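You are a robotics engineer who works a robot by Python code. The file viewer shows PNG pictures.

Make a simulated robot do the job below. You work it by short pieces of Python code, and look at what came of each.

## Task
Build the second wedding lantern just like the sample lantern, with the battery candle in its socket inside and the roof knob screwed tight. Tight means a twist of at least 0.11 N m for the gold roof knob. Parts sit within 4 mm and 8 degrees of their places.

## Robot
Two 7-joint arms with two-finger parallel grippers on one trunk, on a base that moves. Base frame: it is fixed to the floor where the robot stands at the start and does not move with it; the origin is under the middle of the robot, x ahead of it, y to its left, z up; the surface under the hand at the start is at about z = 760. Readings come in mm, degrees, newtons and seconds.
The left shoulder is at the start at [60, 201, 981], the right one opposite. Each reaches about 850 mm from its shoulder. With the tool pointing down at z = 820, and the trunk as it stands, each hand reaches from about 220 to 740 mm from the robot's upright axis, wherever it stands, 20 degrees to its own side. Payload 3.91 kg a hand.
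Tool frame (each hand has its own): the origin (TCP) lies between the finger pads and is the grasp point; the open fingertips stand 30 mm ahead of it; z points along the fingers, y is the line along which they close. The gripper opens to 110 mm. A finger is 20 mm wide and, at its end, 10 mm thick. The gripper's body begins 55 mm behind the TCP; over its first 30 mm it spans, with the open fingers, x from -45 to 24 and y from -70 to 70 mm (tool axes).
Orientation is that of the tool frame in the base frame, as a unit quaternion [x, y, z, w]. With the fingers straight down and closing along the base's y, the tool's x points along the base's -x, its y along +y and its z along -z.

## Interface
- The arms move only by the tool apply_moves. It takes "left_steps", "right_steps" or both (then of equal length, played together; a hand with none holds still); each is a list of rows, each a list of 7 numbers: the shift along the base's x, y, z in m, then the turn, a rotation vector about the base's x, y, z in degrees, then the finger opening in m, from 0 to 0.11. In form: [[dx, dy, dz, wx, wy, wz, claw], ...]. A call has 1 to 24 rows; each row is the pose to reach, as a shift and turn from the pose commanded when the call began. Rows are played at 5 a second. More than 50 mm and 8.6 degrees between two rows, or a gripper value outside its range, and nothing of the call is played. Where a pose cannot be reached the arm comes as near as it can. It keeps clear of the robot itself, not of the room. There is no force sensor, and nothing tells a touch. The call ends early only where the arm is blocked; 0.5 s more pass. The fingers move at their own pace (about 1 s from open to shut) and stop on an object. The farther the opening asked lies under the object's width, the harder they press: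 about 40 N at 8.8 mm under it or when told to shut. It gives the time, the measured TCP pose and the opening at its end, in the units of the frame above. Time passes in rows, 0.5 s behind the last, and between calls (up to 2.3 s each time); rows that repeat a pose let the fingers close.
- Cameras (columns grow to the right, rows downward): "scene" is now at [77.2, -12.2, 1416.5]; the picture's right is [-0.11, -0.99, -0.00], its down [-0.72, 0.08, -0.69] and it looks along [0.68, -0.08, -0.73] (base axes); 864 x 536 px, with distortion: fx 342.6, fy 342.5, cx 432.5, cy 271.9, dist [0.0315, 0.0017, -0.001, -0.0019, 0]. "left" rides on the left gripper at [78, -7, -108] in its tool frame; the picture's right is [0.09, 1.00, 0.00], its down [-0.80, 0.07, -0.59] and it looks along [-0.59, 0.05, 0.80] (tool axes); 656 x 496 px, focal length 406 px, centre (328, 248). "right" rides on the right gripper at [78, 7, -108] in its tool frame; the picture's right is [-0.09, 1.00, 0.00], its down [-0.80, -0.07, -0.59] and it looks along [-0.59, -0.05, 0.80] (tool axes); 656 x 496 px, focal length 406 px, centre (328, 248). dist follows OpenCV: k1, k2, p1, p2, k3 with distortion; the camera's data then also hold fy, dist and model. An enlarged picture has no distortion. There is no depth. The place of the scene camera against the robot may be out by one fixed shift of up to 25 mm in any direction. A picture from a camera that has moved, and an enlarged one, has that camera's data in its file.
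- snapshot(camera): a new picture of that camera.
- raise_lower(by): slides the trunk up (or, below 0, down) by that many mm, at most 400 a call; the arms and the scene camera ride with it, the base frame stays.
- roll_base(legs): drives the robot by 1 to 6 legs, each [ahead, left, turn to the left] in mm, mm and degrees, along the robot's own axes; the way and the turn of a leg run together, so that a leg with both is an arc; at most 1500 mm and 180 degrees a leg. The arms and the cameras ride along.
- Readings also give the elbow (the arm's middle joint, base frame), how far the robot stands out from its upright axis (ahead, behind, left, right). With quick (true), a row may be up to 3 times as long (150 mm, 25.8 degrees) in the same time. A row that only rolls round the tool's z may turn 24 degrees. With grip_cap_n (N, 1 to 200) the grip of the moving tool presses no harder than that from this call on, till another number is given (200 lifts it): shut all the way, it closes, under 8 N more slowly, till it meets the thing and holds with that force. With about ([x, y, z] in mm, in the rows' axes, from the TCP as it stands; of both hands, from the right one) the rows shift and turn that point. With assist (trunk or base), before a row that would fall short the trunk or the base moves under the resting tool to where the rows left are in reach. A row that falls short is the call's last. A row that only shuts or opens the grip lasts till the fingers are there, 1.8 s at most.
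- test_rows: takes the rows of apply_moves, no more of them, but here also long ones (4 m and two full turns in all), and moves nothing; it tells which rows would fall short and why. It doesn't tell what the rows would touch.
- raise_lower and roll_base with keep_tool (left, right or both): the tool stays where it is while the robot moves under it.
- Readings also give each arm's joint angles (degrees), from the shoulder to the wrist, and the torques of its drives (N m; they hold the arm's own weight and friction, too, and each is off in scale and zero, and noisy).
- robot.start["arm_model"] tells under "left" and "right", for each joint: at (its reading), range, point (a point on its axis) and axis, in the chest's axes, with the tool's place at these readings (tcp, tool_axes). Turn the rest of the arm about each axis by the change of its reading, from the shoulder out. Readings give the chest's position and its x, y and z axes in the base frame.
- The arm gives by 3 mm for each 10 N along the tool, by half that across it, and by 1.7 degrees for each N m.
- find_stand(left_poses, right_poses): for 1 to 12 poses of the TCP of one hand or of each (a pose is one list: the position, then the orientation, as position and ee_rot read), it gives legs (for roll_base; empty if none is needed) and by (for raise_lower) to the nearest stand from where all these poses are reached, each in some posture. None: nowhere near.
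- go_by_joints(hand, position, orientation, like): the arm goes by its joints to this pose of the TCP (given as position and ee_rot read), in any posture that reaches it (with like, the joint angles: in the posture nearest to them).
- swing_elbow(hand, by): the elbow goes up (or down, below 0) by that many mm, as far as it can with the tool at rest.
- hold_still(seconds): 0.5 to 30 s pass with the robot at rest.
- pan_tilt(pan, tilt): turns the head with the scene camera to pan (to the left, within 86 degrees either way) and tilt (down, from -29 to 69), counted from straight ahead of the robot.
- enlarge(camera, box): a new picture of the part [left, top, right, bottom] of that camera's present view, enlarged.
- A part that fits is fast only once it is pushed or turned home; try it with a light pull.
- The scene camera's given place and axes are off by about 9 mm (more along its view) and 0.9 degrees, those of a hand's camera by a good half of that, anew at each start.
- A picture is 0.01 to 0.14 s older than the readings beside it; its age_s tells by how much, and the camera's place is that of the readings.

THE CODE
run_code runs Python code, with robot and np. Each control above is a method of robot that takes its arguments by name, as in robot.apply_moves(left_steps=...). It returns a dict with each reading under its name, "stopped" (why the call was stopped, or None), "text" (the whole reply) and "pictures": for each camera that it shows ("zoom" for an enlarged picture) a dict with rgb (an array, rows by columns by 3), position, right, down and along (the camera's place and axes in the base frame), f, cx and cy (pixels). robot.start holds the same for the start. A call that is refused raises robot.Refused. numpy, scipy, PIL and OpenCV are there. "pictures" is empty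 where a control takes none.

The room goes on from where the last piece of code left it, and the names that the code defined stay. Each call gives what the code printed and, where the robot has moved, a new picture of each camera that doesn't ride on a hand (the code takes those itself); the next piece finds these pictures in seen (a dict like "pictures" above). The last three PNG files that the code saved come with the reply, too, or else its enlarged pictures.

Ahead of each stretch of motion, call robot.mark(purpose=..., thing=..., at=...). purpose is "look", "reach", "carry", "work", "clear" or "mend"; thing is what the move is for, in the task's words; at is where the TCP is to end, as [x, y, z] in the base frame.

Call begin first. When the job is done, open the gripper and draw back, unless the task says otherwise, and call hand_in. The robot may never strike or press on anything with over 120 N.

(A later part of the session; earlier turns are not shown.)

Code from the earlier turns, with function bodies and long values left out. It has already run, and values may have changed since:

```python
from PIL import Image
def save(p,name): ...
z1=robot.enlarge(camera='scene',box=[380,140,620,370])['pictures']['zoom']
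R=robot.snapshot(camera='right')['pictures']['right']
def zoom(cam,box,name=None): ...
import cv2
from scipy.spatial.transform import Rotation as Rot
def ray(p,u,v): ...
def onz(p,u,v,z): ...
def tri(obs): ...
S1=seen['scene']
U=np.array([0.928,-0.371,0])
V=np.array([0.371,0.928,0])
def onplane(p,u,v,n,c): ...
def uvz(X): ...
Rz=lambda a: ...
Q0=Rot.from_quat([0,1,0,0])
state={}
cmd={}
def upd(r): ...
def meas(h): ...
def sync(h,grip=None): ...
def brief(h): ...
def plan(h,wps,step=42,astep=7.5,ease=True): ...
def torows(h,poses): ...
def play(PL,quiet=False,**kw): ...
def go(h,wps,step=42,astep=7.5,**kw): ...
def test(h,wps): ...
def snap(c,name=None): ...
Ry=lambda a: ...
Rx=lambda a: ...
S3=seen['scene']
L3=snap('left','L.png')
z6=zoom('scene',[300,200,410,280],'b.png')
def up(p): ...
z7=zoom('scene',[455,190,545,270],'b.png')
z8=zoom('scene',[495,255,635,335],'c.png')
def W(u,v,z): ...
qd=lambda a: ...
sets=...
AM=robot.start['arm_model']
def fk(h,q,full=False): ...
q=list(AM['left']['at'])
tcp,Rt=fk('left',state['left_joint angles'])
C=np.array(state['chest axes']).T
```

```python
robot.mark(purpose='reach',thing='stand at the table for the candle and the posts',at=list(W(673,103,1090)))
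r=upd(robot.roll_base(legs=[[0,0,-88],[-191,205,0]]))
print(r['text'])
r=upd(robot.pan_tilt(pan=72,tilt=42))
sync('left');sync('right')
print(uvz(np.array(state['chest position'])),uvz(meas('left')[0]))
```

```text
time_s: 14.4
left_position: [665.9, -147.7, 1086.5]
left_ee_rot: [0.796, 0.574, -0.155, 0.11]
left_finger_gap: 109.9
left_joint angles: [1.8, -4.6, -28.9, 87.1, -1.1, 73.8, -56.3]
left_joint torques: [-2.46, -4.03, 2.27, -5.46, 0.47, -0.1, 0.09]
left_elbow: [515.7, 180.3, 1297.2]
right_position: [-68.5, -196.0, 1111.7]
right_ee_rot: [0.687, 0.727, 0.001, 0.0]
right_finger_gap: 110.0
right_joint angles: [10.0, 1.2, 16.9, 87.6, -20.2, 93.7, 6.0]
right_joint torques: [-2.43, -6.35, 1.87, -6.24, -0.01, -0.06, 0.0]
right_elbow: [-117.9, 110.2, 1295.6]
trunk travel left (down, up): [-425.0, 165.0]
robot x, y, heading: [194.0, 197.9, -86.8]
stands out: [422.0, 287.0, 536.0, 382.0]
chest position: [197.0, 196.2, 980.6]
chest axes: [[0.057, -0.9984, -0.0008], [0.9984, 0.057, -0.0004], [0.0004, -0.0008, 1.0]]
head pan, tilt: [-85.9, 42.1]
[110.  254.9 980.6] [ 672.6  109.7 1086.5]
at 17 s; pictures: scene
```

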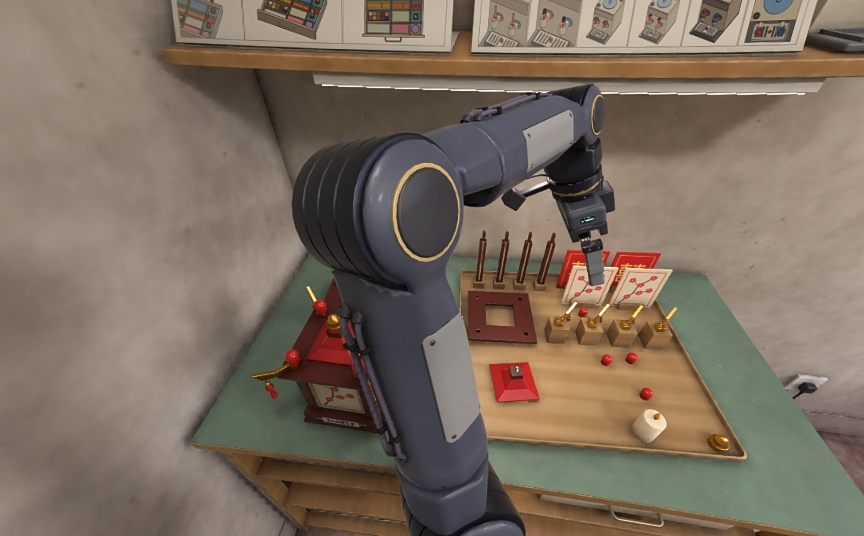

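```python
S4=seen['scene']
L4=snap('left','L.png')
z9=zoom('scene',[455,220,690,360],'a.png')
z10=zoom('scene',[480,340,750,470],'b.png')
for n,o in dict(lampL=[(S4,322,85),(S3,331,53),(S1,380,242)],lampR=[(S4,808,94),(S3,707,81),(S1,728,281)],shelfLbot=[(S4,167,63),(S3,233,31),(S1,310,226)],shelfLtop=[(S4,163,49),(S3,231,21)],tabFL=[(S4,193,443),(S3,213,312)],knob=[(S4,718,441),(S3,615,398),(R,265,99)]).items():
    X,e=tri(o);print(n,uvz(X),e)
```

```text
lampL [ 772.3  534.6 1280. ] [0.6, 2.6, 2.9]
lampR [ 771.2 -136.7 1284.5] [1.9, 2.0, 3.5]
shelfLbot [ 779.7  779.1 1298. ] [0.9, 3.7, 4.0]
shelfLtop [ 757.   756.  1318.9] [0.7, 0.7]
tabFL [420.2 770.2 750.9] [2.9, 2.9]
knob [ 524.1 -175.5  786.2] [2.8, 1.5, 1.8]
at 17 s; pictures: L.png, a.png, b.png
```

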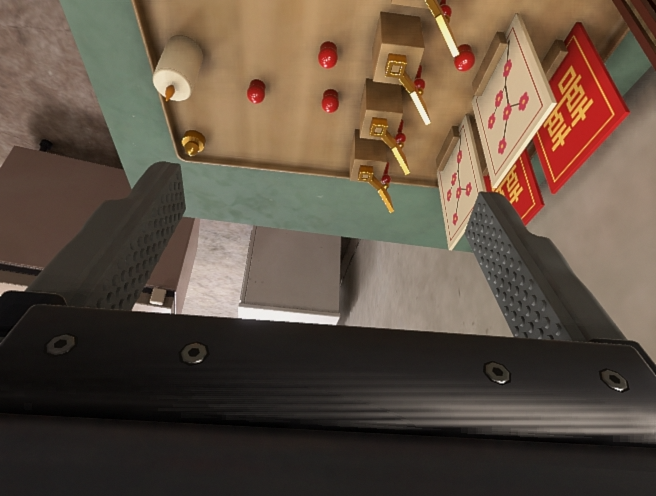

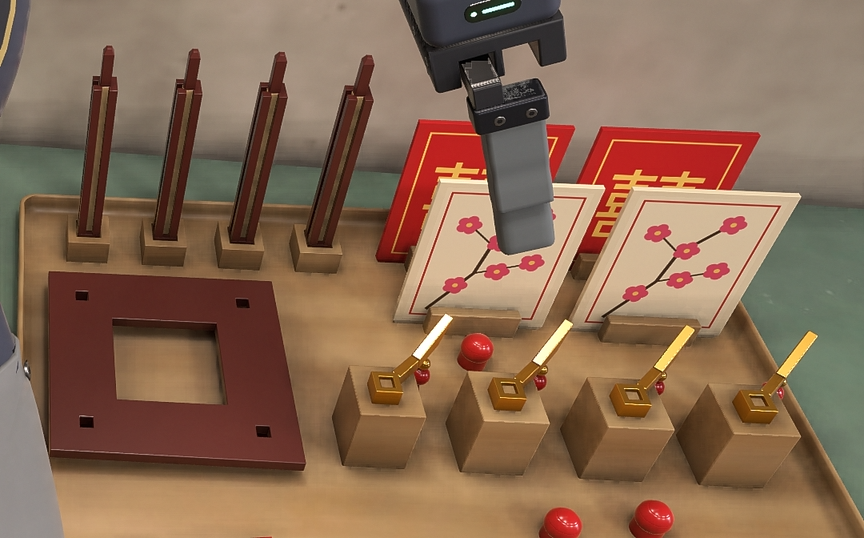

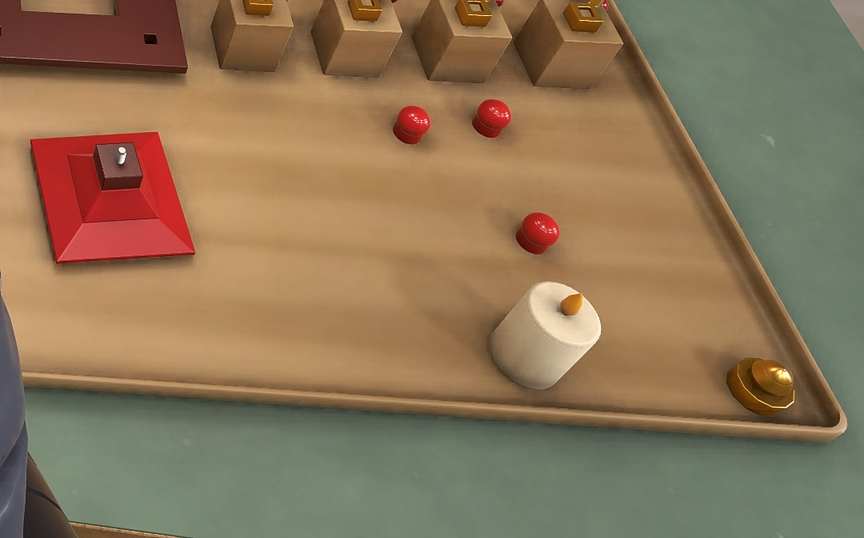

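```python
TA=-21.8
def Q(th,tilt=0): return Rz(TA+th)*Ry(-tilt)*Q0
lz4=zoom('left',[130,20,360,180])
lz4b=zoom('left',[330,0,640,250])
X,e=tri([(z10,571,303),(L4,169,93),(R,377,156),(z1,493,416)]);print('flame',uvz(X),e)
X,e=tri([(z10,564,314),(L4,172,83),(R,377,153)]);print('top',uvz(X),e)
robot.mark(purpose='reach',thing='battery candle',at=list(W(527,-55,910)))
r=upd(robot.raise_lower(by=80,keep_tool='left')); sync('left'); sync('right'); brief('left')
test('left',[(W(527,-55,930),Q(0),70)])
```

```text
flame [530.5 -54.8 834.6] [3.2, 2.3, 2.9, 2.3]
top [531.  -52.8 824.4] [4.8, 3.6, 2.1]
left t 19.0 pos [ 665.4 -147.9 1086.1] err [0. 0. 0.] rot err [0. 0. 0.] gap 109.9 J [6.1, -1.4, -31.1, 98.5, 3.3, 59.9, -63.7] T [-3.39, -5.18, 1.88, -5.08, 0.36, -0.08, 0.13] elbow [515.0, 162.1, 1378.2] stopped None
every row is in reach
at 19 s; pictures: scene, 069_zoom.png, 070_zoom.png
```

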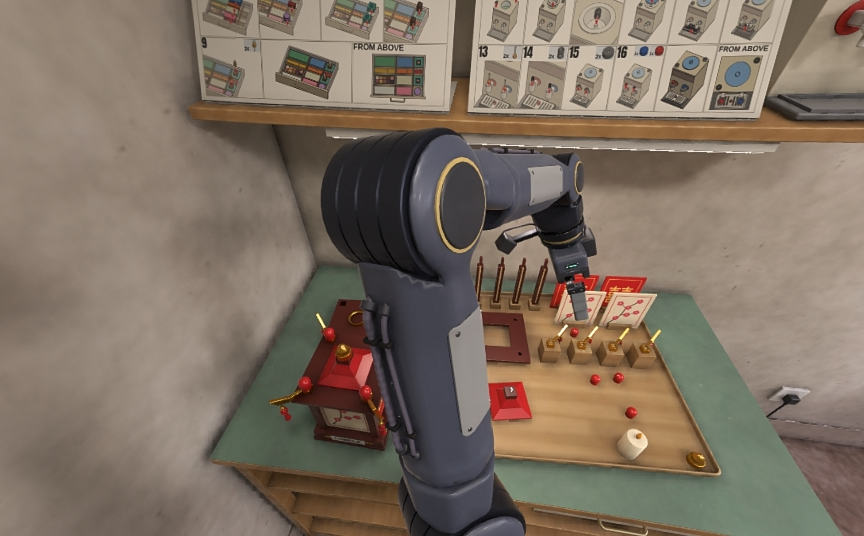

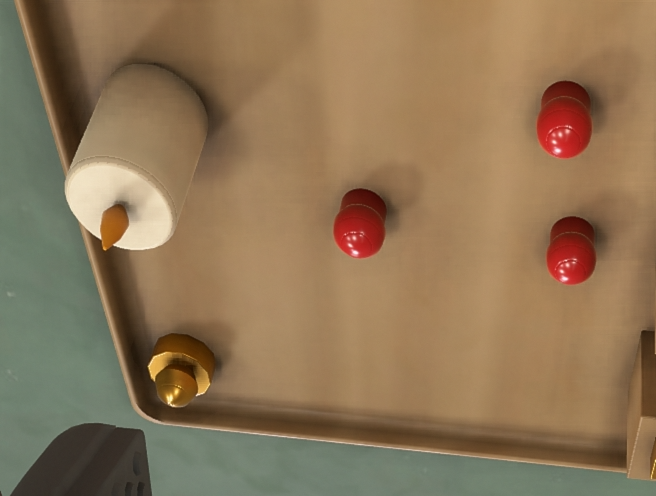

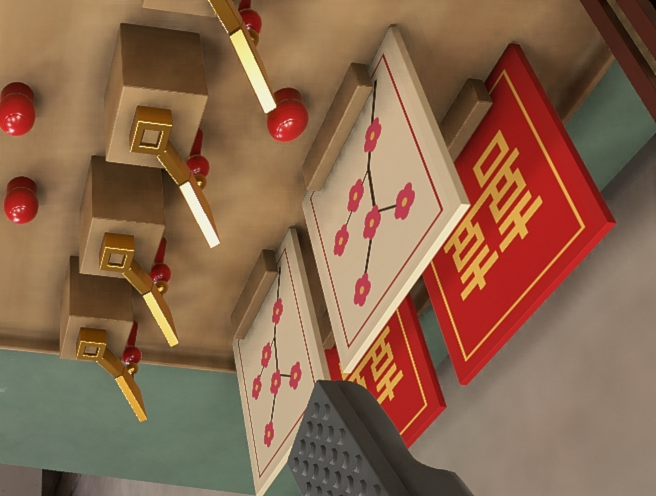

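```python
np.set_printoptions(precision=2,suppress=True,linewidth=170)
CAP=[]
def cap(tag,boxes=(),show=None):
    r=robot.snapshot(camera='left'); p=r['pictures']['left']
    if 'left_position' in r: upd(r)
    c=dict(tag=tag,pic=p,tcp=meas('left'),cmd=(cmd['left'][0].copy(),cmd['left'][1]),gap=state['left_finger_gap'],J=state['left_joint angles'],z=[])
    for b in boxes: c['z'].append(zoom('left',b))
    CAP.append(c)
    Rc=np.array([p['right'],p['down'],p['along']]).T
    tp,tR=c['tcp']; 
    print(len(CAP)-1,tag,'cam in tool',tR.inv().apply(p['position']-tp),np.round((tR.inv().as_matrix()@Rc).T.ravel()*1000).astype(int),list(r.keys())[:6])
    if show: save(up(p),show)
    return c
FB=[[20,140,260,320],[420,160,660,340]]
FB=[[80,140,240,260],[430,170,590,290]]
c=cap('afterdrive',FB)
go('left',[(W(545,-45,985),Q(-45),90)])
c=cap('way1',show='a.png')
go('left',[(W(528,-55,915),Q(0),66)])
c=cap('way2',show='b.png')
```

```text
0 afterdrive cam in tool [  76.1    -6.63 -108.97] [  88  996    2 -801   72 -594 -591   50  805] ['stopped', 'text', 'taken', 'pictures']
left t 22.0 pos [ 490.3 -245.8  988.8] err [ 1.23 -1.85  3.8 ] rot err [ 0.13  0.19 -0.1 ] gap 89.9 J [-15.2, 24.1, -22.9, 99.0, -12.8, 57.1, 20.8] T [-5.6, -9.04, 1.2, -4.65, 0.04, 0.13, 0.03] elbow [481.3, 17.7, 1364.9] stopped None
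1 way1 cam in tool [  78.39   -6.54 -108.12] [  88  996   -3 -798   69 -598 -596   55  801] ['stopped', 'text', 'taken', 'pictures']
left t 23.7 pos [ 471.2 -247.   916.9] err [ 1.62 -0.07  1.9 ] rot err [ 0.23 -0.04  0.01] gap 65.6 J [-20.3, 34.6, -31.8, 103.0, -3.7, 44.5, 61.2] T [-5.93, -9.3, 0.65, -3.71, 0.09, -0.01, 0.03] elbow [443.1, -31.4, 1346.1] stopped None
2 way2 cam in tool [  77.15   -7.23 -108.17] [  89  996    0 -801   72 -595 -592   52  804] ['stopped', 'text', 'taken', 'pictures']
at 24 s; pictures: scene, a.png, b.png
```

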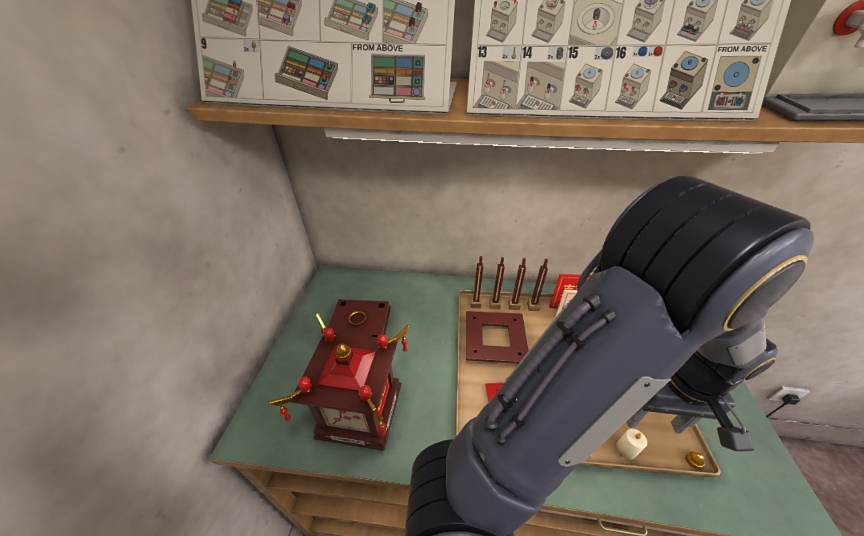

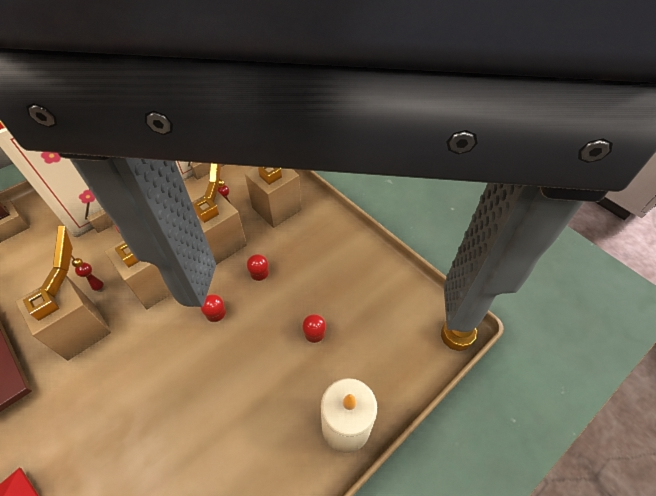

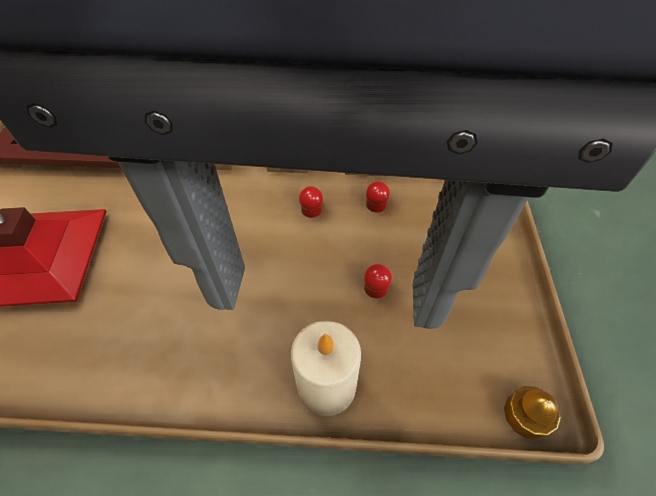

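```python
S5=seen['scene']
zb=zoom('scene',[315,285,415,355],'a.png')
for i in range(3):
    p=snap('left'); print(p['position'],p['along']*100,p['age_s'])
    r=upd(robot.hold_still(seconds=0.5)); brief('left')
    print(state['chest position'],state['robot x, y, heading'])
c=cap('way2b')
za=zoom('left',[180,120,460,300],'b.png')
```

```text
[ 396.8 -225.5 1025.1] [ 56.99 -16.8  -80.43] 0.105
left t 24.2 pos [ 471.2 -246.9  916.9] err [1.62 0.03 1.9 ] rot err [ 0.13  0.09 -0.1 ] gap 65.6 J [-20.2, 34.5, -31.7, 103.1, -3.7, 44.5, 61.0] T [-6.35, -9.78, 0.42, -3.84, 0.05, 0.09, 0.06] elbow [444.0, -28.2, 1347.3] stopped None
[195.9, 193.4, 1062.2] [193.9, 197.8, -86.8]
[ 396.5 -225.4 1026. ] [ 56.97 -16.97 -80.42] 0.114
left t 24.7 pos [ 471.2 -246.9  917. ] err [1.62 0.03 2.  ] rot err [ 0.13  0.09 -0.1 ] gap 65.6 J [-20.2, 34.5, -31.7, 103.0, -3.7, 44.5, 61.0] T [-6.43, -9.55, 0.35, -3.82, 0.03, 0.06, 0.1] elbow [444.0, -28.2, 1347.3] stopped None
[195.9, 193.4, 1062.2] [193.9, 197.8, -86.8]
[ 396.6 -225.3 1026.1] [ 56.96 -17.   -80.42] 0.123
left t 25.2 pos [ 471.2 -246.9  917. ] err [1.62 0.03 2.  ] rot err [ 0.13  0.09 -0.1 ] gap 65.6 J [-20.2, 34.5, -31.7, 103.0, -3.7, 44.5, 61.0] T [-6.44, -9.34, 0.47, -3.79, 0.04, 0.07, 0.09] elbow [444.0, -28.2, 1347.3] stopped None
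[195.9, 193.4, 1062.2] [193.9, 197.8, -86.8]
3 way2b cam in tool [  77.53   -7.61 -108.93] [  88  996   -1 -800   70 -596 -594   53  803] ['stopped', 'text', 'taken', 'pictures']
at 25 s; pictures: scene, a.png, b.png
```

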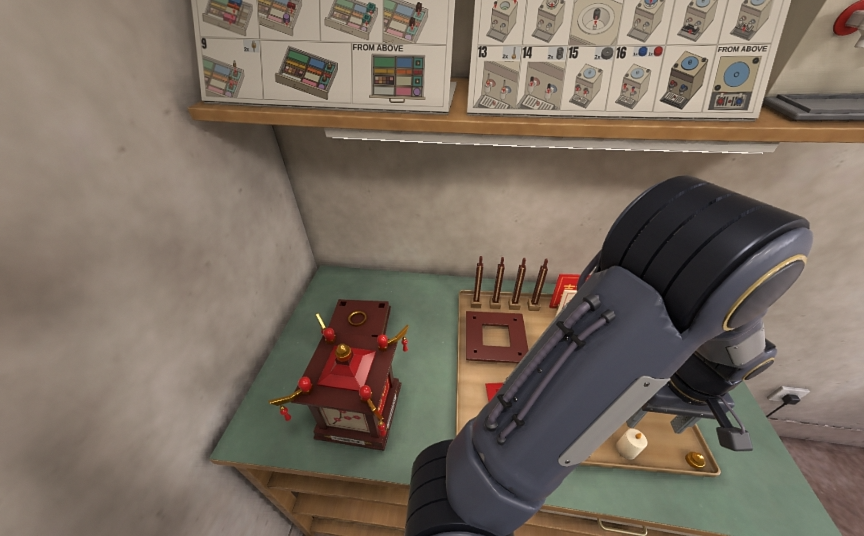

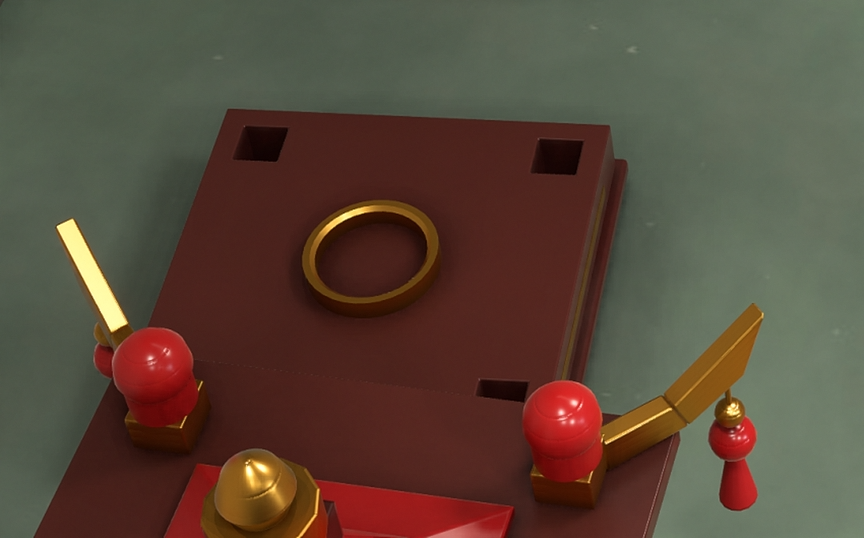

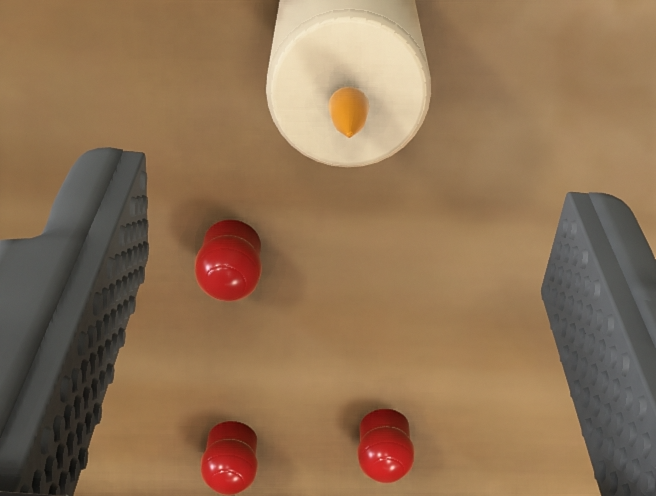

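```python
f1=zoom('left',[180,140,290,240]); f2=zoom('left',[380,160,490,260])
def mosaic(ims,name,cols=2,scale=1):
    h=max(i.shape[0] for i in ims);w=max(i.shape[1] for i in ims)
    rows=(len(ims)+cols-1)//cols
    M=np.zeros((rows*h,cols*w,3),np.uint8)
    for k,i in enumerate(ims): M[k//cols*h:k//cols*h+i.shape[0],k%cols*w:k%cols*w+i.shape[1]]=i
    if scale!=1: M=cv2.resize(M,None,fx=scale,fy=scale,interpolation=cv2.INTER_AREA if scale<1 else cv2.INTER_CUBIC)
    Image.fromarray(M).save(name)
def bright(im,g=0.6): return (255*(im/255.)**g).astype(np.uint8)
mosaic([bright(f1['rgb']),bright(f2['rgb'])],'a.png')
mosaic([bright(z['rgb']) for z in CAP[0]['z']],'b.png')
for z in (f1,f2,*CAP[0]['z']): print(z['f'],z['cx'],z['cy'])
```

```text
2013.5 789.3 535.7
2013.5 -202.7 436.5
1664.4 1016.8 444.8
1664.4 -418.2 321.8
at 25 s; pictures: a.png, b.png
```

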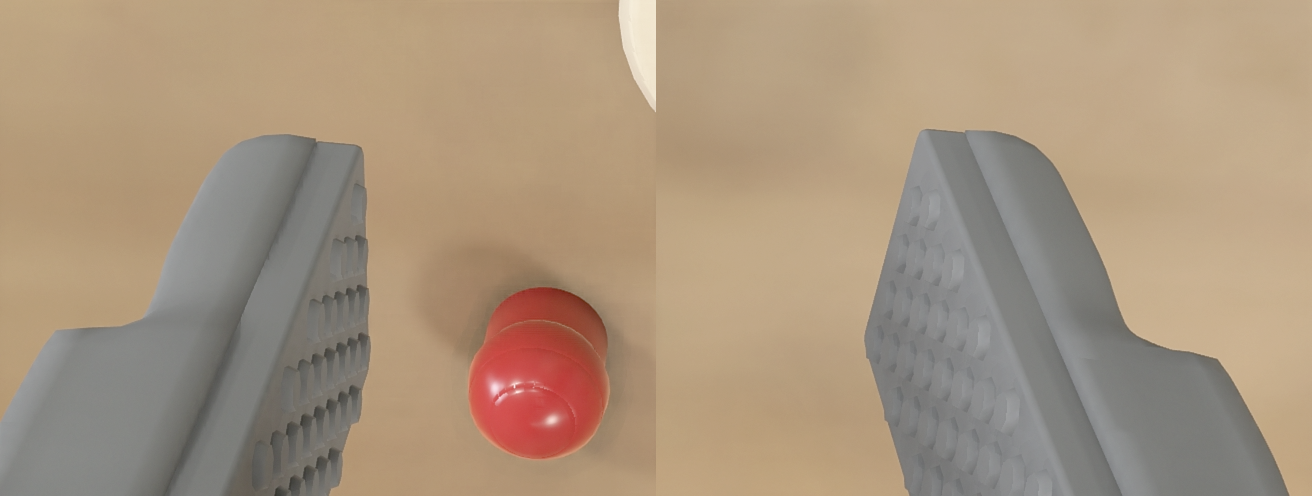

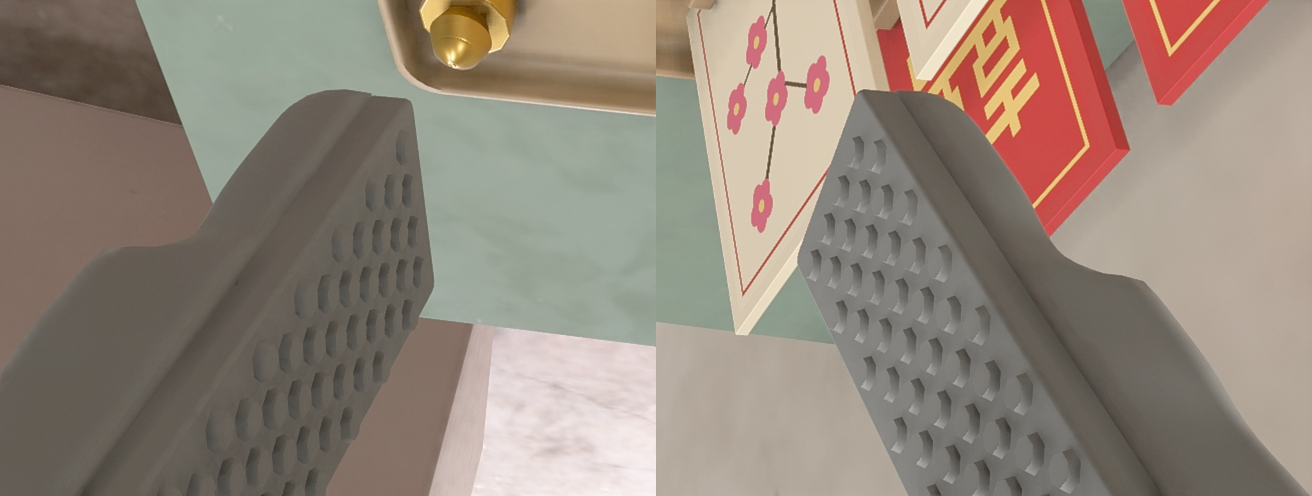

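```python
from scipy.optimize import least_squares
def camR(p): 
    M=np.array([p['right'],p['down'],p['along']],float).T
    u_,s_,vt=np.linalg.svd(M); return u_@vt
Np=np.array([77.6,-7.0,-108.2]); 
NR=np.array([[88,996,0],[-800,70.5,-596],[-593.5,52.5,803]],float).T; u_,s_,vt=np.linalg.svd(NR); NR=u_@vt
def tool_of(c):
    p=c['pic']; R1=camR(p)@NR.T; t1=np.array(p['position'])-R1@Np
    t2,R2=c['tcp']; 
    Rm=Rot.concatenate([Rot.from_matrix(R1),R2]).mean().as_matrix()
    t1=np.array(p['position'])-Rm@Np
    return (t1+t2)/2,Rm
def norm(z,u,v): return np.array([(u-z['cx'])/z['f'],(v-z['cy'])/z['f']])
def redblobs(p,minA=60):
    im=p['rgb'].astype(int); m=((im[...,0]>1.9*im[...,1])&(im[...,0]>70)&(im[...,0]>1.6*im[...,2])).astype(np.uint8)
    n,lab,st,ce=cv2.connectedComponentsWithStats(m)
    return [(tuple(np.round(ce[i],1)),tuple(st[i][:4])) for i in range(1,n) if st[i][4]>minA]
for k in (0,1,3): print(k,[ (tuple(map(float,a)),tuple(map(int,b))) for a,b in redblobs(CAP[k]['pic'])])
FO=[] # (side, xsign, gap, normalised)
FO+=[(-1,1,65.6,norm(f1,362,145)),(-1,-1,65.6,norm(f1,370,355)),(1,1,65.6,norm(f2,265,129)),(1,-1,65.6,norm(f2,209,342))]
a_,b_=CAP[0]['z']
FO+=[(-1,1,109.9,norm(a_,411,98)),(-1,-1,109.9,norm(a_,434,284)),(1,1,109.9,norm(b_,205,89)),(1,-1,109.9,norm(b_,142,262))]
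def fres(x):
    Rc=Rot.from_rotvec(x[3:6],degrees=True).as_matrix()@NR; pc=Np+x[:3]
    res=[]
    for s,xs,g,n in FO:
        X=np.array([xs*x[7],s*(g/2+x[6]),30.]); c=Rc.T@(X-pc); res+=list((c[:2]/c[2]-n)*150/0.15)
    return np.array(res+list(x[:3]/4)+list(x[3:6]/0.4)+[(x[6]-0.3)/0.5,(x[7]-10)/0.5])
s=least_squares(fres,np.r_[np.zeros(7),10]);print(s.x,s.fun)
print(np.sqrt(np.diag(np.linalg.inv(s.jac.T@s.jac))))
```

```text
0 [((446.2, 9.0), (441, 0, 11, 19)), ((645.4, 14.8), (632, 0, 24, 34)), ((643.0, 41.2), (627, 18, 29, 50)), ((580.7, 112.5), (533, 25, 98, 170)), ((328.1, 55.7), (319, 43, 19, 26)), ((465.1, 58.9), (455, 45, 21, 27)), ((507.9, 68.6), (505, 61, 7, 17)), ((567.4, 80.6), (563, 74, 10, 15)), ((419.6, 83.7), (414, 78, 12, 13)), ((256.5, 92.0), (248, 80, 18, 24)), ((330.3, 101.9), (322, 91, 17, 23)), ((499.2, 99.3), (496, 92, 7, 16)), ((523.9, 102.3), (520, 94, 9, 17)), ((507.6, 112.6), (504, 104, 8, 17)), ((400.7, 135.1), (395, 121, 11, 24)), ((502.5, 146.7), (499, 139, 8, 16)), ((525.9, 190.6), (502, 150, 43, 77)), ((386.5, 176.0), (382, 163, 9, 22)), ((488.0, 183.6), (484, 175, 9, 18))]
1 [((637.9, 9.9), (617, 0, 39, 28)), ((649.4, 132.3), (638, 109, 18, 55)), ((341.1, 167.2), (330, 154, 23, 28)), ((441.5, 187.1), (430, 174, 25, 28)), ((567.1, 220.0), (553, 206, 29, 27)), ((397.4, 228.1), (387, 215, 22, 27)), ((568.3, 298.4), (561, 292, 16, 14)), ((432.2, 305.0), (427, 297, 13, 14)), ((604.5, 338.6), (595, 333, 20, 12))]
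3 [((608.3, 239.5), (550, 189, 106, 99)), ((277.2, 214.9), (263, 198, 28, 34)), ((343.9, 294.0), (333, 279, 24, 31)), ((277.7, 299.2), (266, 284, 24, 31)), ((622.4, 343.4), (549, 335, 107, 33))]
[-0.07 -0.54  2.32  0.49 -0.03 -0.68  0.67  9.52] [ 0.11 -0.59 -0.75  4.24 -0.29  0.2  -0.21 -1.73  0.23 -0.65  0.37 -1.44  0.01  0.86  0.52 -0.9  -0.02 -0.14  0.58  1.23 -0.08 -1.7   0.74 -0.97]
[0.92 0.82 0.78 0.25 0.36 0.14 0.2  0.08]
at 25 s; pictures: none, as the robot has not moved
```

```python
from scipy.ndimage import map_coordinates, gaussian_filter
def fit_ball(p,cen,r0,axis_dir,span=115):
    """circle fit to the red ball's outline, leaving out the side where the skirt shows; gives normalised centre and angular radius"""
    im=p['rgb'].astype(float); red=im[...,0]/(im[...,1]+im[...,0]+1)
    red=gaussian_filter(red,0.5)
    c=np.array(cen,float); r=r0; a0=np.arctan2(axis_dir[1],axis_dir[0])
    for it in range(4):
        ds=[]
        for a in a0+np.radians(np.linspace(-span,span,40)):
            d=np.array([np.cos(a),np.sin(a)]); t=np.linspace(0.7*r,1.35*r,60)
            pr=map_coordinates(red,[c[1]+t*d[1],c[0]+t*d[0]],order=1)
            g=-np.gradient(pr); k=np.argmax(g); w=np.clip(g-0.5*g[k],0,None)*(abs(t-t[k])<2.5)
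            tt=(w*t).sum()/w.sum(); ds.append(c+tt*d)
        ds=np.array(ds); rays=np.c_[(ds[:,0]-p['cx'])/p['f'],(ds[:,1]-p['cy'])/p['f'],np.ones(len(ds))]; rays/=np.linalg.norm(rays,axis=1)[:,None]
        def f(x):
            n=np.array([x[0],x[1],1]);n/=np.linalg.norm(n); return (np.arccos(rays@n)-x[2])*p['f']
        s=least_squares(f,[(c[0]-p['cx'])/p['f'],(c[1]-p['cy'])/p['f'],r/p['f']],loss='soft_l1',f_scale=0.3)
        c=s.x[:2]*p['f']+[p['cx'],p['cy']]; r=np.median(np.linalg.norm(ds-c,axis=1))
    return s.x[:2],s.x[2],np.std(s.fun)
def proj(p,X):
    c=(np.atleast_2d(X)-p['position'])@np.array([p['right'],p['down'],p['along']]).T
    return np.c_[c[:,0]/c[:,2]*p['f']+p['cx'],c[:,1]/c[:,2]*p['f']+p['cy']]
WO=[] # (capture, name, normalised)
for k,items in {0:dict(cA=(328,54),cB=(330,101),cC=(256,92),cD=(464,59)),1:dict(cA=(441,188),cB=(397,229),cC=(341,168)),3:dict(cA=(344,297),cB=(277.5,302),cC=(277,218))}.items():
    p=CAP[k]['pic']
    for n,cen in items.items():
        X=onz(p,*cen,785); ad=(proj(p,X+[0,0,10])-proj(p,X))[0]
        nn,ar,sd=fit_ball(p,cen,{0:9.5,1:11.5,3:12.5}[k],ad)
        print(k,n,nn*406+[328,248],'dia',2*ar*np.linalg.norm(X-p['position']),sd)
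        WO.append((k,n,nn))
CAL=dict(x=s.x.copy())
def bundle(WO,FO,verbose=True):
    ks=sorted({o[0] for o in WO}); names=sorted({o[1] for o in WO})
    T={k:tool_of(CAP[k]) for k in ks}
    X0={}
    for n in names:
        A=np.zeros((3,3));b=np.zeros(3)
        for k,m,nn in WO:
            if m==n:
                t,R_=T[k]; d=R_@NR@np.r_[nn,1];d/=np.linalg.norm(d);M=np.eye(3)-np.outer(d,d);A+=M;b+=M@(t+R_@Np)
        X0[n]=np.linalg.lstsq(A,b,rcond=1e-6)[0]
    def f(x):
        Rc=Rot.from_rotvec(x[3:6],degrees=True).as_matrix()@NR; pc=Np+x[:3]
        res=[]
        for s_,xs,g,n in FO:
            X=np.array([xs*x[7],s_*(g/2+x[6]),30.]); c=Rc.T@(X-pc); res+=list((c[:2]/c[2]-n)*150/(0.15 if xs>0 else 0.5))
        res+=list(x[:3]/4)+list(x[3:6]/0.4)+[(x[6]-0.3)/0.5,(x[7]-10)/0.5]
        D=x[8:8+6*len(ks)].reshape(-1,6); Xs=x[8+6*len(ks):].reshape(-1,3)
        TT={k:(T[k][0]+D[i,:3],Rot.from_rotvec(D[i,3:],degrees=True).as_matrix()@T[k][1]) for i,k in enumerate(ks)}
        for k,m,nn in WO:
            t,R_=TT[k]; c=Rc.T@(R_.T@(Xs[names.index(m)]-t)-pc); res+=list((c[:2]/c[2]-nn)*406/0.4)
        res+=list((D[:,:3]/0.5).ravel())+list((D[:,3:]/0.1).ravel())
        return np.array(res)
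    s=least_squares(f,np.r_[CAL['x'][:8],np.zeros(6*len(ks)),np.array([X0[n] for n in names]).ravel()],loss='soft_l1',f_scale=2)
    sd=np.sqrt(np.diag(np.linalg.pinv(s.jac.T@s.jac)))
    Xs=dict(zip(names,s.x[8+6*len(ks):].reshape(-1,3)))
    if verbose:
        print('cal',s.x[:8],'sd',sd[:8],'rms',np.sqrt(np.mean(s.fun**2)))
        print('pose corr',dict(zip(ks,np.round(s.x[8:8+6*len(ks)].reshape(-1,6),2).tolist())))
        for n in names: print(n,uvz(Xs[n]))
    return s,Xs
s,Xs=bundle([o for o in WO if o[1]!='cD'],FO)
```

```text
0 cA [327.98  58.16] dia 18.46540355173299 0.6581665229490666
0 cB [330.26 103.83] dia 18.453246673616157 0.5974244765926404
0 cC [256.04  94.27] dia 18.381768131470032 0.616864704231137
0 cD [464.76  61.08] dia 18.810191495163085 0.15238796692928305
1 cA [442.76 189.41] dia 18.667749778708867 0.7948967991468029
1 cB [397.9  230.57] dia 18.824080354775436 0.10889021749370545
1 cC [341.21 169.26] dia 18.92453130903315 0.12589464252790414
3 cA [344.2  297.42] dia 18.812743339688794 0.09628816669838045
3 cB [277.3  302.66] dia 18.784309056902547 0.081925455040941
3 cC [276.83 218.  ] dia 18.912857365421065 0.07241009945525569
cal [-0.24 -1.78  2.53  0.05  0.01 -0.77  0.63  9.56] sd [0.87 0.64 0.78 0.19 0.29 0.13 0.25 0.18] rms 0.41928556107319515
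pose corr {0: [0.06, -0.14, 0.06, -0.04, -0.01, 0.02], 1: [-0.11, 0.16, -0.01, 0.03, 0.01, -0.0], 3: [0.05, -0.02, -0.05, -0.0, 0.01, 0.0]}
cA [679.32 -27.07 779.65]
cB [690.39 -81.25 779.97]
cC [607.89 -83.72 779.98]
at 25 s; pictures: none, as the robot has not moved
```

```python
CAL['x']=s.x[:8].copy()
def mount():
    x=CAL['x']; return Np+x[:3],Rot.from_rotvec(x[3:6],degrees=True).as_matrix()@NR
def cv(c,p=None,frame='world'):
    """picture with the calibrated camera, in table (u,v,z) or tool axes"""
    p=c['pic'] if p is None else p
    pc,Rc=mount()
    if frame=='tool': t,R_=np.zeros(3),np.eye(3)
    else:
        t,R_=tool_of(c); t,R_=TM@t,TM@R_
    M=R_@Rc
    return dict(rgb=p['rgb'],position=t+R_@pc,right=M[:,0],down=M[:,1],along=M[:,2],f=p['f'],cx=p['cx'],cy=p['cy'])
U=np.array([np.cos(np.radians(TA)),np.sin(np.radians(TA)),0]);V=np.array([-U[1],U[0],0]);TM=np.array([U,V,[0,0,1]])
def sv(p): # head picture in table axes
    q=dict(p)
    for k in('position','right','down','along'): q[k]=TM@np.array(p[k],float)
    return q
def seg(a,b,n=12,m=0.1):
    s=np.linspace(m,1-m,n)[:,None]; a=np.array(a,float);b=np.array(b,float); return (a+(b-a)*s,np.tile((b-a)/np.linalg.norm(b-a),(n,1)))
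def circ(c,r,a0=0,a1=360,n=36):
    a=np.radians(np.linspace(a0,a1,n,endpoint=(a1-a0<360))); return (np.array(c)+r*np.c_[np.cos(a),np.sin(a),0*a],np.c_[-np.sin(a),np.cos(a),0*a])
def efit(views,model,x0,sig,rs=(3,1.5,0.8),thr=3,verbose=True,mask=None):
    """model(x,i)->list of (points,tangents) for view i; sig: prior sd; rs: search radii in mm"""
    x0=np.array(x0,float);x=x0.copy();sig=np.array(sig,float)
    ims=[gaussian_filter(np.sqrt(v['rgb'].astype(float)*255),(0.9,0.9,0)) for v in views]
    for r in rs:
        obs=[]
        for i,v in enumerate(views):
            cs=model(x,i); P_=np.vstack([c[0] for c in cs]);T_=np.vstack([c[1] for c in cs])
            a=proj(v,P_);t=proj(v,P_+0.1*T_)-a;t/=np.linalg.norm(t,axis=1)[:,None];n=np.c_[-t[:,1],t[:,0]]
            sc=v['f']/((P_-v['position'])@v['along'])
            R_=max(2.5,r*np.median(sc)); ts=np.arange(-R_,R_+.01,0.5)
            prof=0
            for o in(-2,0,2):
                xy=a[:,None,:]+n[:,None,:]*ts[None,:,None]+t[:,None,:]*o
                prof=prof+np.stack([map_coordinates(ims[i][...,ch],[xy[...,1],xy[...,0]],order=1,mode='nearest') for ch in range(3)],-1)/3
            g=np.linalg.norm(np.gradient(prof,0.5,axis=1),axis=2)
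            k=np.argmax(g*(1-0.35*(ts/R_)**2),1); j=np.arange(len(k)); k=np.clip(k,1,len(ts)-2)
            g0,g1,g2=g[j,k-1],g[j,k],g[j,k+1]; off=np.clip(0.5*(g0-g2)/np.minimum(g0-2*g1+g2,-1e-6),-1,1)
            e=a+n*(ts[k]+0.5*off)[:,None]; H,Wd=v['rgb'].shape[:2]
            ok=(g1>thr)&(k>1)&(k<len(ts)-2)&(a[:,0]>3)&(a[:,0]<Wd-4)&(a[:,1]>3)&(a[:,1]<H-4)&(sc>0)
            if mask is not None: ok&=mask(i,P_)
            obs.append((e,n,ok,sc))
        def f(x_):
            res=[]
            for i,v in enumerate(views):
                e,n,ok,sc=obs[i]; P_=np.vstack([c[0] for c in model(x_,i)])
                res.append((((proj(v,P_)-e)*n).sum(1)/sc)[ok]/0.15)
            return np.concatenate(res+[(x_-x0)/sig])
        s=least_squares(f,x,loss='cauchy' if r<2 else 'soft_l1',f_scale=1.5,x_scale=np.minimum(sig,1));x=s.x
    res=s.fun[:-len(x)]*0.15
    if verbose: print('fit',x,'n',len(res),'inl %.2f med %.2f'%(np.mean(abs(res)<0.3),np.median(abs(res))))
    efit.obs=obs; efit.q=(np.mean(abs(res)<0.3),len(res))
    return x
def over(v,cs,flip=True,g=0.75,obs=None,col=(0,255,255)):
    im=np.ascontiguousarray(bright(v['rgb'],g))
    for P_,T_ in cs:
        for q in proj(v,P_):
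            if np.all(np.abs(q)<5000): cv2.circle(im,(int(round(q[0]*8)),int(round(q[1]*8))),9,col,-1,cv2.LINE_AA,3)
    return im[::-1,::-1] if flip else im
def zat(c,X,size,frame='world'):
    """enlarged hand picture round the point X, about size mm wide"""
    v=cv(c,frame=frame); q=proj(v,np.array(X,float))[0]; d=(np.array(X)-v['position'])@v['along']
    w=max(110,size*406/d)/2; h=w*496/656
    x0=np.clip(q[0]-w,0,656-2*w);y0=np.clip(q[1]-h,0,496-2*h)
    z=zoom('left',[int(x0),int(y0),int(x0+2*w),int(y0+2*h)]); c['z'].append(z); return cv(c,z,frame)
vz=zat(CAP[3],[528,-55,810],80)
views=[cv(CAP[1]),vz,cv(CAP[0],lz4)]
def mc(x,i):
    v=views[i]; d=np.array([x[0],x[1]])-v['position'][:2]; a=np.degrees(np.arctan2(d[1],d[0])); D=np.linalg.norm(d); b=np.degrees(np.arccos(x[3]/D))
    out=[circ([x[0],x[1],x[2]],x[3],a-70,a+70,20),circ([x[0],x[1],x[4]],x[3],a+120,a+240,14)]
    for s_ in(-1,1):
        an=np.radians(a+180+s_*b); q=np.array([x[0]+x[3]*np.cos(an),x[1]+x[3]*np.sin(an)]); out.append(seg([*q,x[4]],[*q,x[2]]))
    return out
xc=efit(views,mc,[528,-55,817,18,765],[5,5,5,2,5],rs=(5,3,1.5,0.8))
mosaic([over(v,mc(xc,i)) for i,v in enumerate(views)],'a.png')
```

```text
fit [533.27 -54.67 821.43  18.25 768.19] n 151 inl 0.74 med 0.11
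at 25 s; pictures: a.png
```

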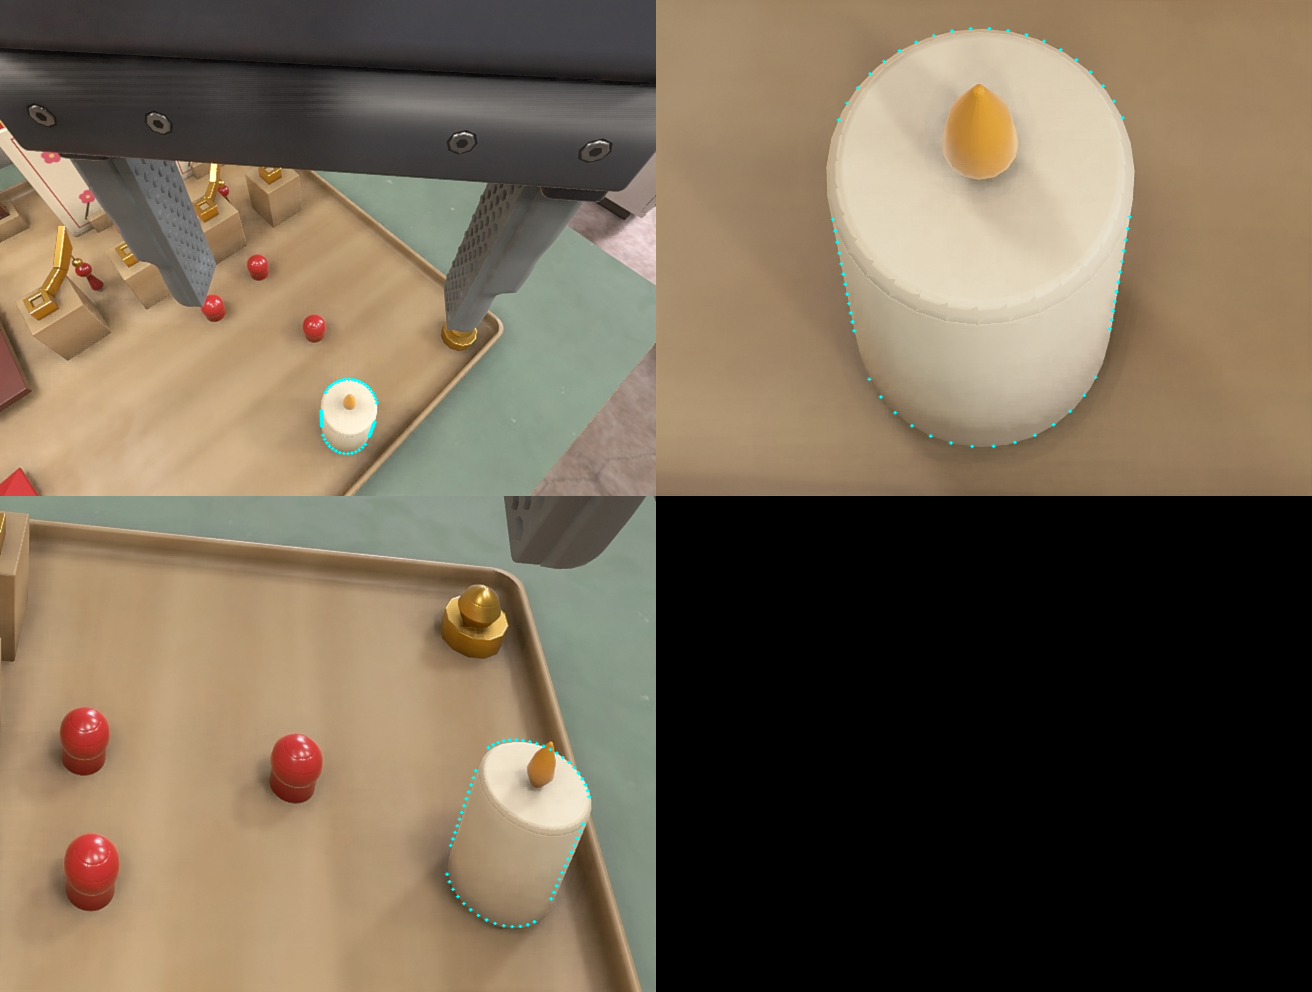

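```python
views=[cv(CAP[1]),vz,cv(CAP[0])]
xc=efit(views,mc,xc,[5,5,5,2,5])
for n,o in dict(BL=[(z6,364,152),(zb,228,109)],BR=[(z6,632,203),(zb,610,125)],hBR=[(z6,586,216),(zb,557,156)],hBL=[(z6,377,175),(zb,261,144)],capBR=[(z6,395,239),(zb,562,418)],capBL=[(z6,135,167),(zb,154,367)],knob=[(z6,131,177),(zb,252,461)],tipBR=[(z6,565,201),(zb,760,305)],tipBL=[(z6,119,80),(zb,66,220)]).items():
    X,e=tri(o);print(n,uvz(X),e)
print('ring',uvz(onz(zb,371,253,798)),uvz(onz(zb,303,262,798)),uvz(onz(zb,439,250,798)))
def T(u,v,z): return W(u,v,z)
def where(h='left'):
    p,R_=meas(h); th=(R_*Q0.inv()).as_euler('ZYX',degrees=True); return uvz(p),np.array([th[0]-TA,th[1],th[2]])
def st(h='left'):
    p,e=where(h); d=uvz(meas(h)[0]-cmd[h][0])
    print('t',state['time_s'],'at',p,'ang',e,'err',d,'gap',state[h+'_finger_gap'],'J',state[h+'_joint angles'],'T',state[h+'_joint torques'],'elb',uvz(np.array(state[h+'_elbow'])),state.get('stopped'))
def G(wps,**kw):
    r=go('left',[(None if w[0] is None else W(*w[0]),)+tuple(w[1:]) for w in wps],quiet=True,**kw); st(); return r
robot.mark(purpose='reach',thing='battery candle',at=list(W(xc[0],xc[1],812)))
G([((xc[0]-1,xc[1]-0.5,850),Q(0),60,35),((xc[0]-1,xc[1]-0.5,811),Q(0),56,20)])
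c=cap('candle_open',show='a.png')
```

```text
fit [533.17 -54.69 821.52  18.3  769.75] n 165 inl 0.70 med 0.18
BL [839.14 639.83 796.94] [1.3, 1.3]
BR [844.28 496.9  801.2 ] [1.2, 1.2]
hBR [828.59 512.94 799.76] [1.0, 1.0]
hBL [821.5  621.   799.57] [1.1, 1.1]
capBR [597.21 440.5  963.17] [1.4, 1.4]
capBL [600.15 548.25 963.23] [1.6, 1.6]
knob [ 544.5   495.86 1008.02] [1.6, 1.6]
tipBR [637.84 397.27 963.99] [1.9, 1.9]
tipBL [645.71 589.29 962.62] [1.6, 1.6]
ring [778.84 567.09 798.  ] [772.04 589.44 798.  ] [783.02 543.87 798.  ]
STOPPED time_s: 26.5
left_position: [475.9, -253.0, 846.3]
left_ee_rot: [0.189, 0.982, 0.018, 0.009]
left_finger_gap: 55.8
left_joint angles: [-15.3, 44.8, -30.0, 101.7, -1.4, 36.7, 59.4]
left_joint torques: [-6.69, -10.91, 0.27, -3.11, 0.12, 0.1, 0.07]
left_elbow: [439.2, -80.1, 1307.6]
right_position: [-67.5, -198.1, 1192.4]
right_ee_rot: [0.687, 0.727, 0.002, -0.001]
right_finger_gap: 110.0
right_joint angles: [10.6, 1.0, 17.5, 87.5, -20.2, 93.8, 5.9]
right_joint torques: [-1.75, -7.21, 1.5, -5.9, 0.04, -0.06, -0.06]
right_elbow: [-119.8, 113.9, 1378.1]
left joints allow a turn about the tool's z of: [280.0, -160.0]
trunk travel left (down, up): [-507.0, 83.0]
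robot x, y, heading: [194.0, 197.6, -86.8]
stands out: [528.0, 287.0, 300.0, 382.0]
chest position: [195.2, 193.8, 1060.4]
chest axes: [[0.0571, -0.9984, -0.0022], [0.9984, 0.0571, -0.0001], [0.0002, -0.0022, 1.0]]
head pan, tilt: [71.9, 42.1]
stopped in row 4 (left hand): the arm was blocked; the commanded pose is now the measured one
t 26.5 at [535.82 -58.17 846.3 ] ang [-0.   -0.62  2.22] err [0. 0. 0.] gap 55.8 J [-15.3, 44.8, -30.0, 101.7, -1.4, 36.7, 59.4] T [-6.69, -10.91, 0.27, -3.11, 0.12, 0.1, 0.07] elb [ 437.54   88.73 1307.6 ] stopped in row 4 (left hand): the arm was blocked; the commanded pose is now the measured one
4 candle_open cam in tool [  77.49   -5.01 -110.33] [  87  996    7 -803   74 -591 -590   46  806] ['stopped', 'text', 'taken', 'pictures']
at 27 s; pictures: scene, a.png
```

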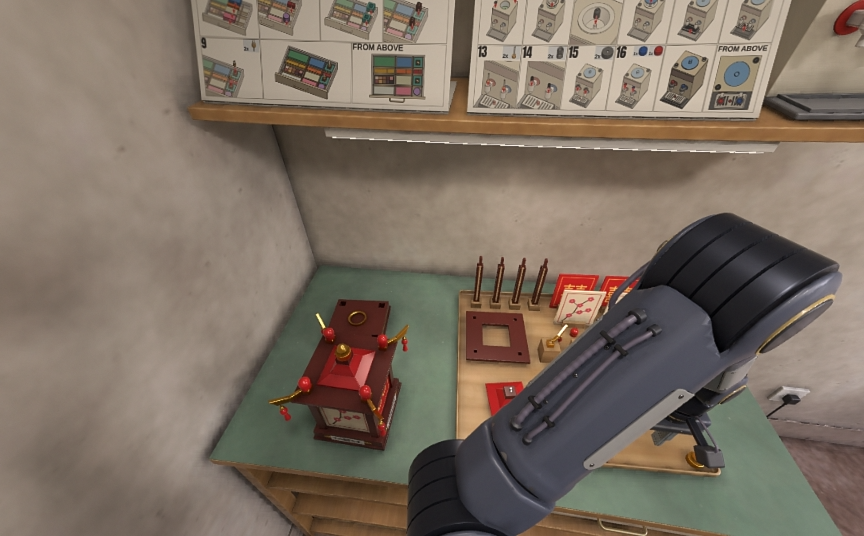

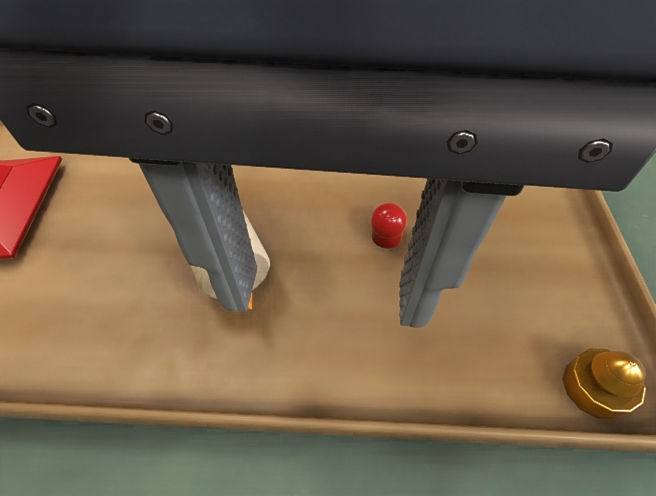

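```python
r=upd(robot.hold_still(seconds=0.5)); st()
c=cap('after_block',show='a.png')
z=zoom('left',[300,130,520,330]); save(up(z),'b.png')
print(uvz(cmd['left'][0]))
```

```text
t 28.2 at [535.19 -58.75 848.1 ] ang [ 0.01 -0.44  1.37] err [-0.63 -0.58  1.8 ] gap 55.8 J [-15.1, 44.3, -29.8, 102.1, -1.2, 36.0, 59.1] T [-7.01, -10.78, -0.03, -3.13, 0.03, 0.07, 0.08] elb [ 435.31   91.07 1308.8 ] None
5 after_block cam in tool [  77.03   -5.48 -109.25] [  88  996    0 -800   70 -596 -593   52  803] ['stopped', 'text', 'taken', 'pictures']
[535.82 -58.17 846.3 ]
at 28 s; pictures: scene, a.png, b.png
```

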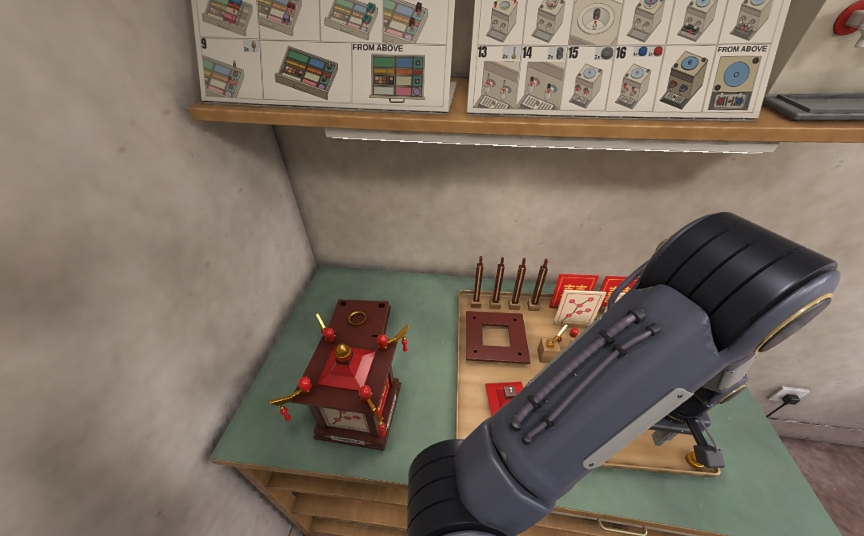

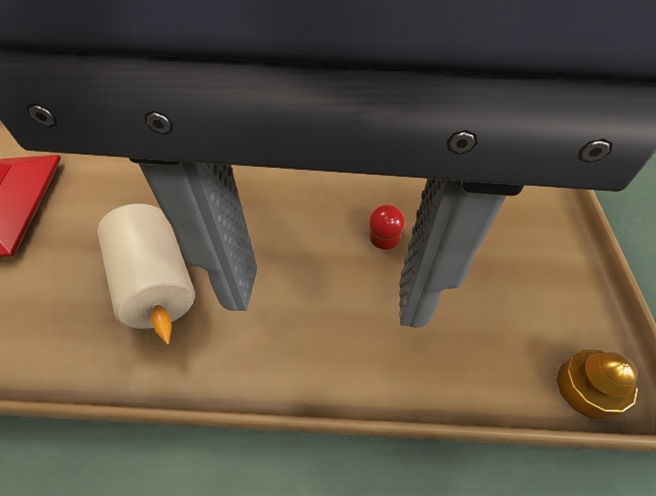

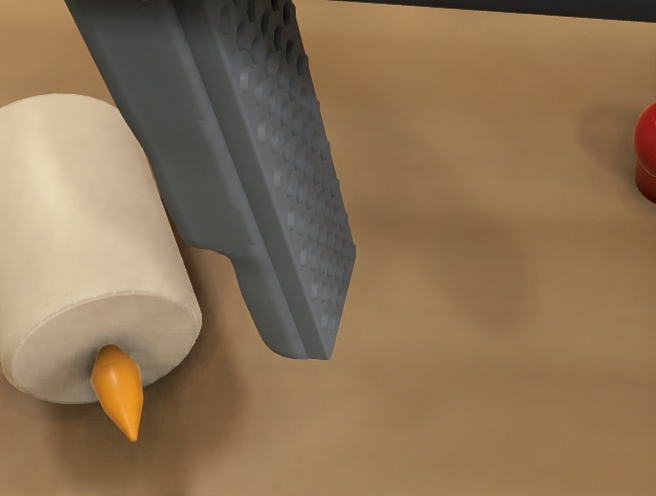

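```python
c=cap('after_block2',show='a.png')
z=zoom('scene',[470,340,730,490],'b.png')
```

```text
6 after_block2 cam in tool [  77.03   -5.48 -109.25] [  88  996    0 -800   70 -596 -593   52  803] ['stopped', 'text', 'taken', 'pictures']
at 28 s; pictures: a.png, b.png
```

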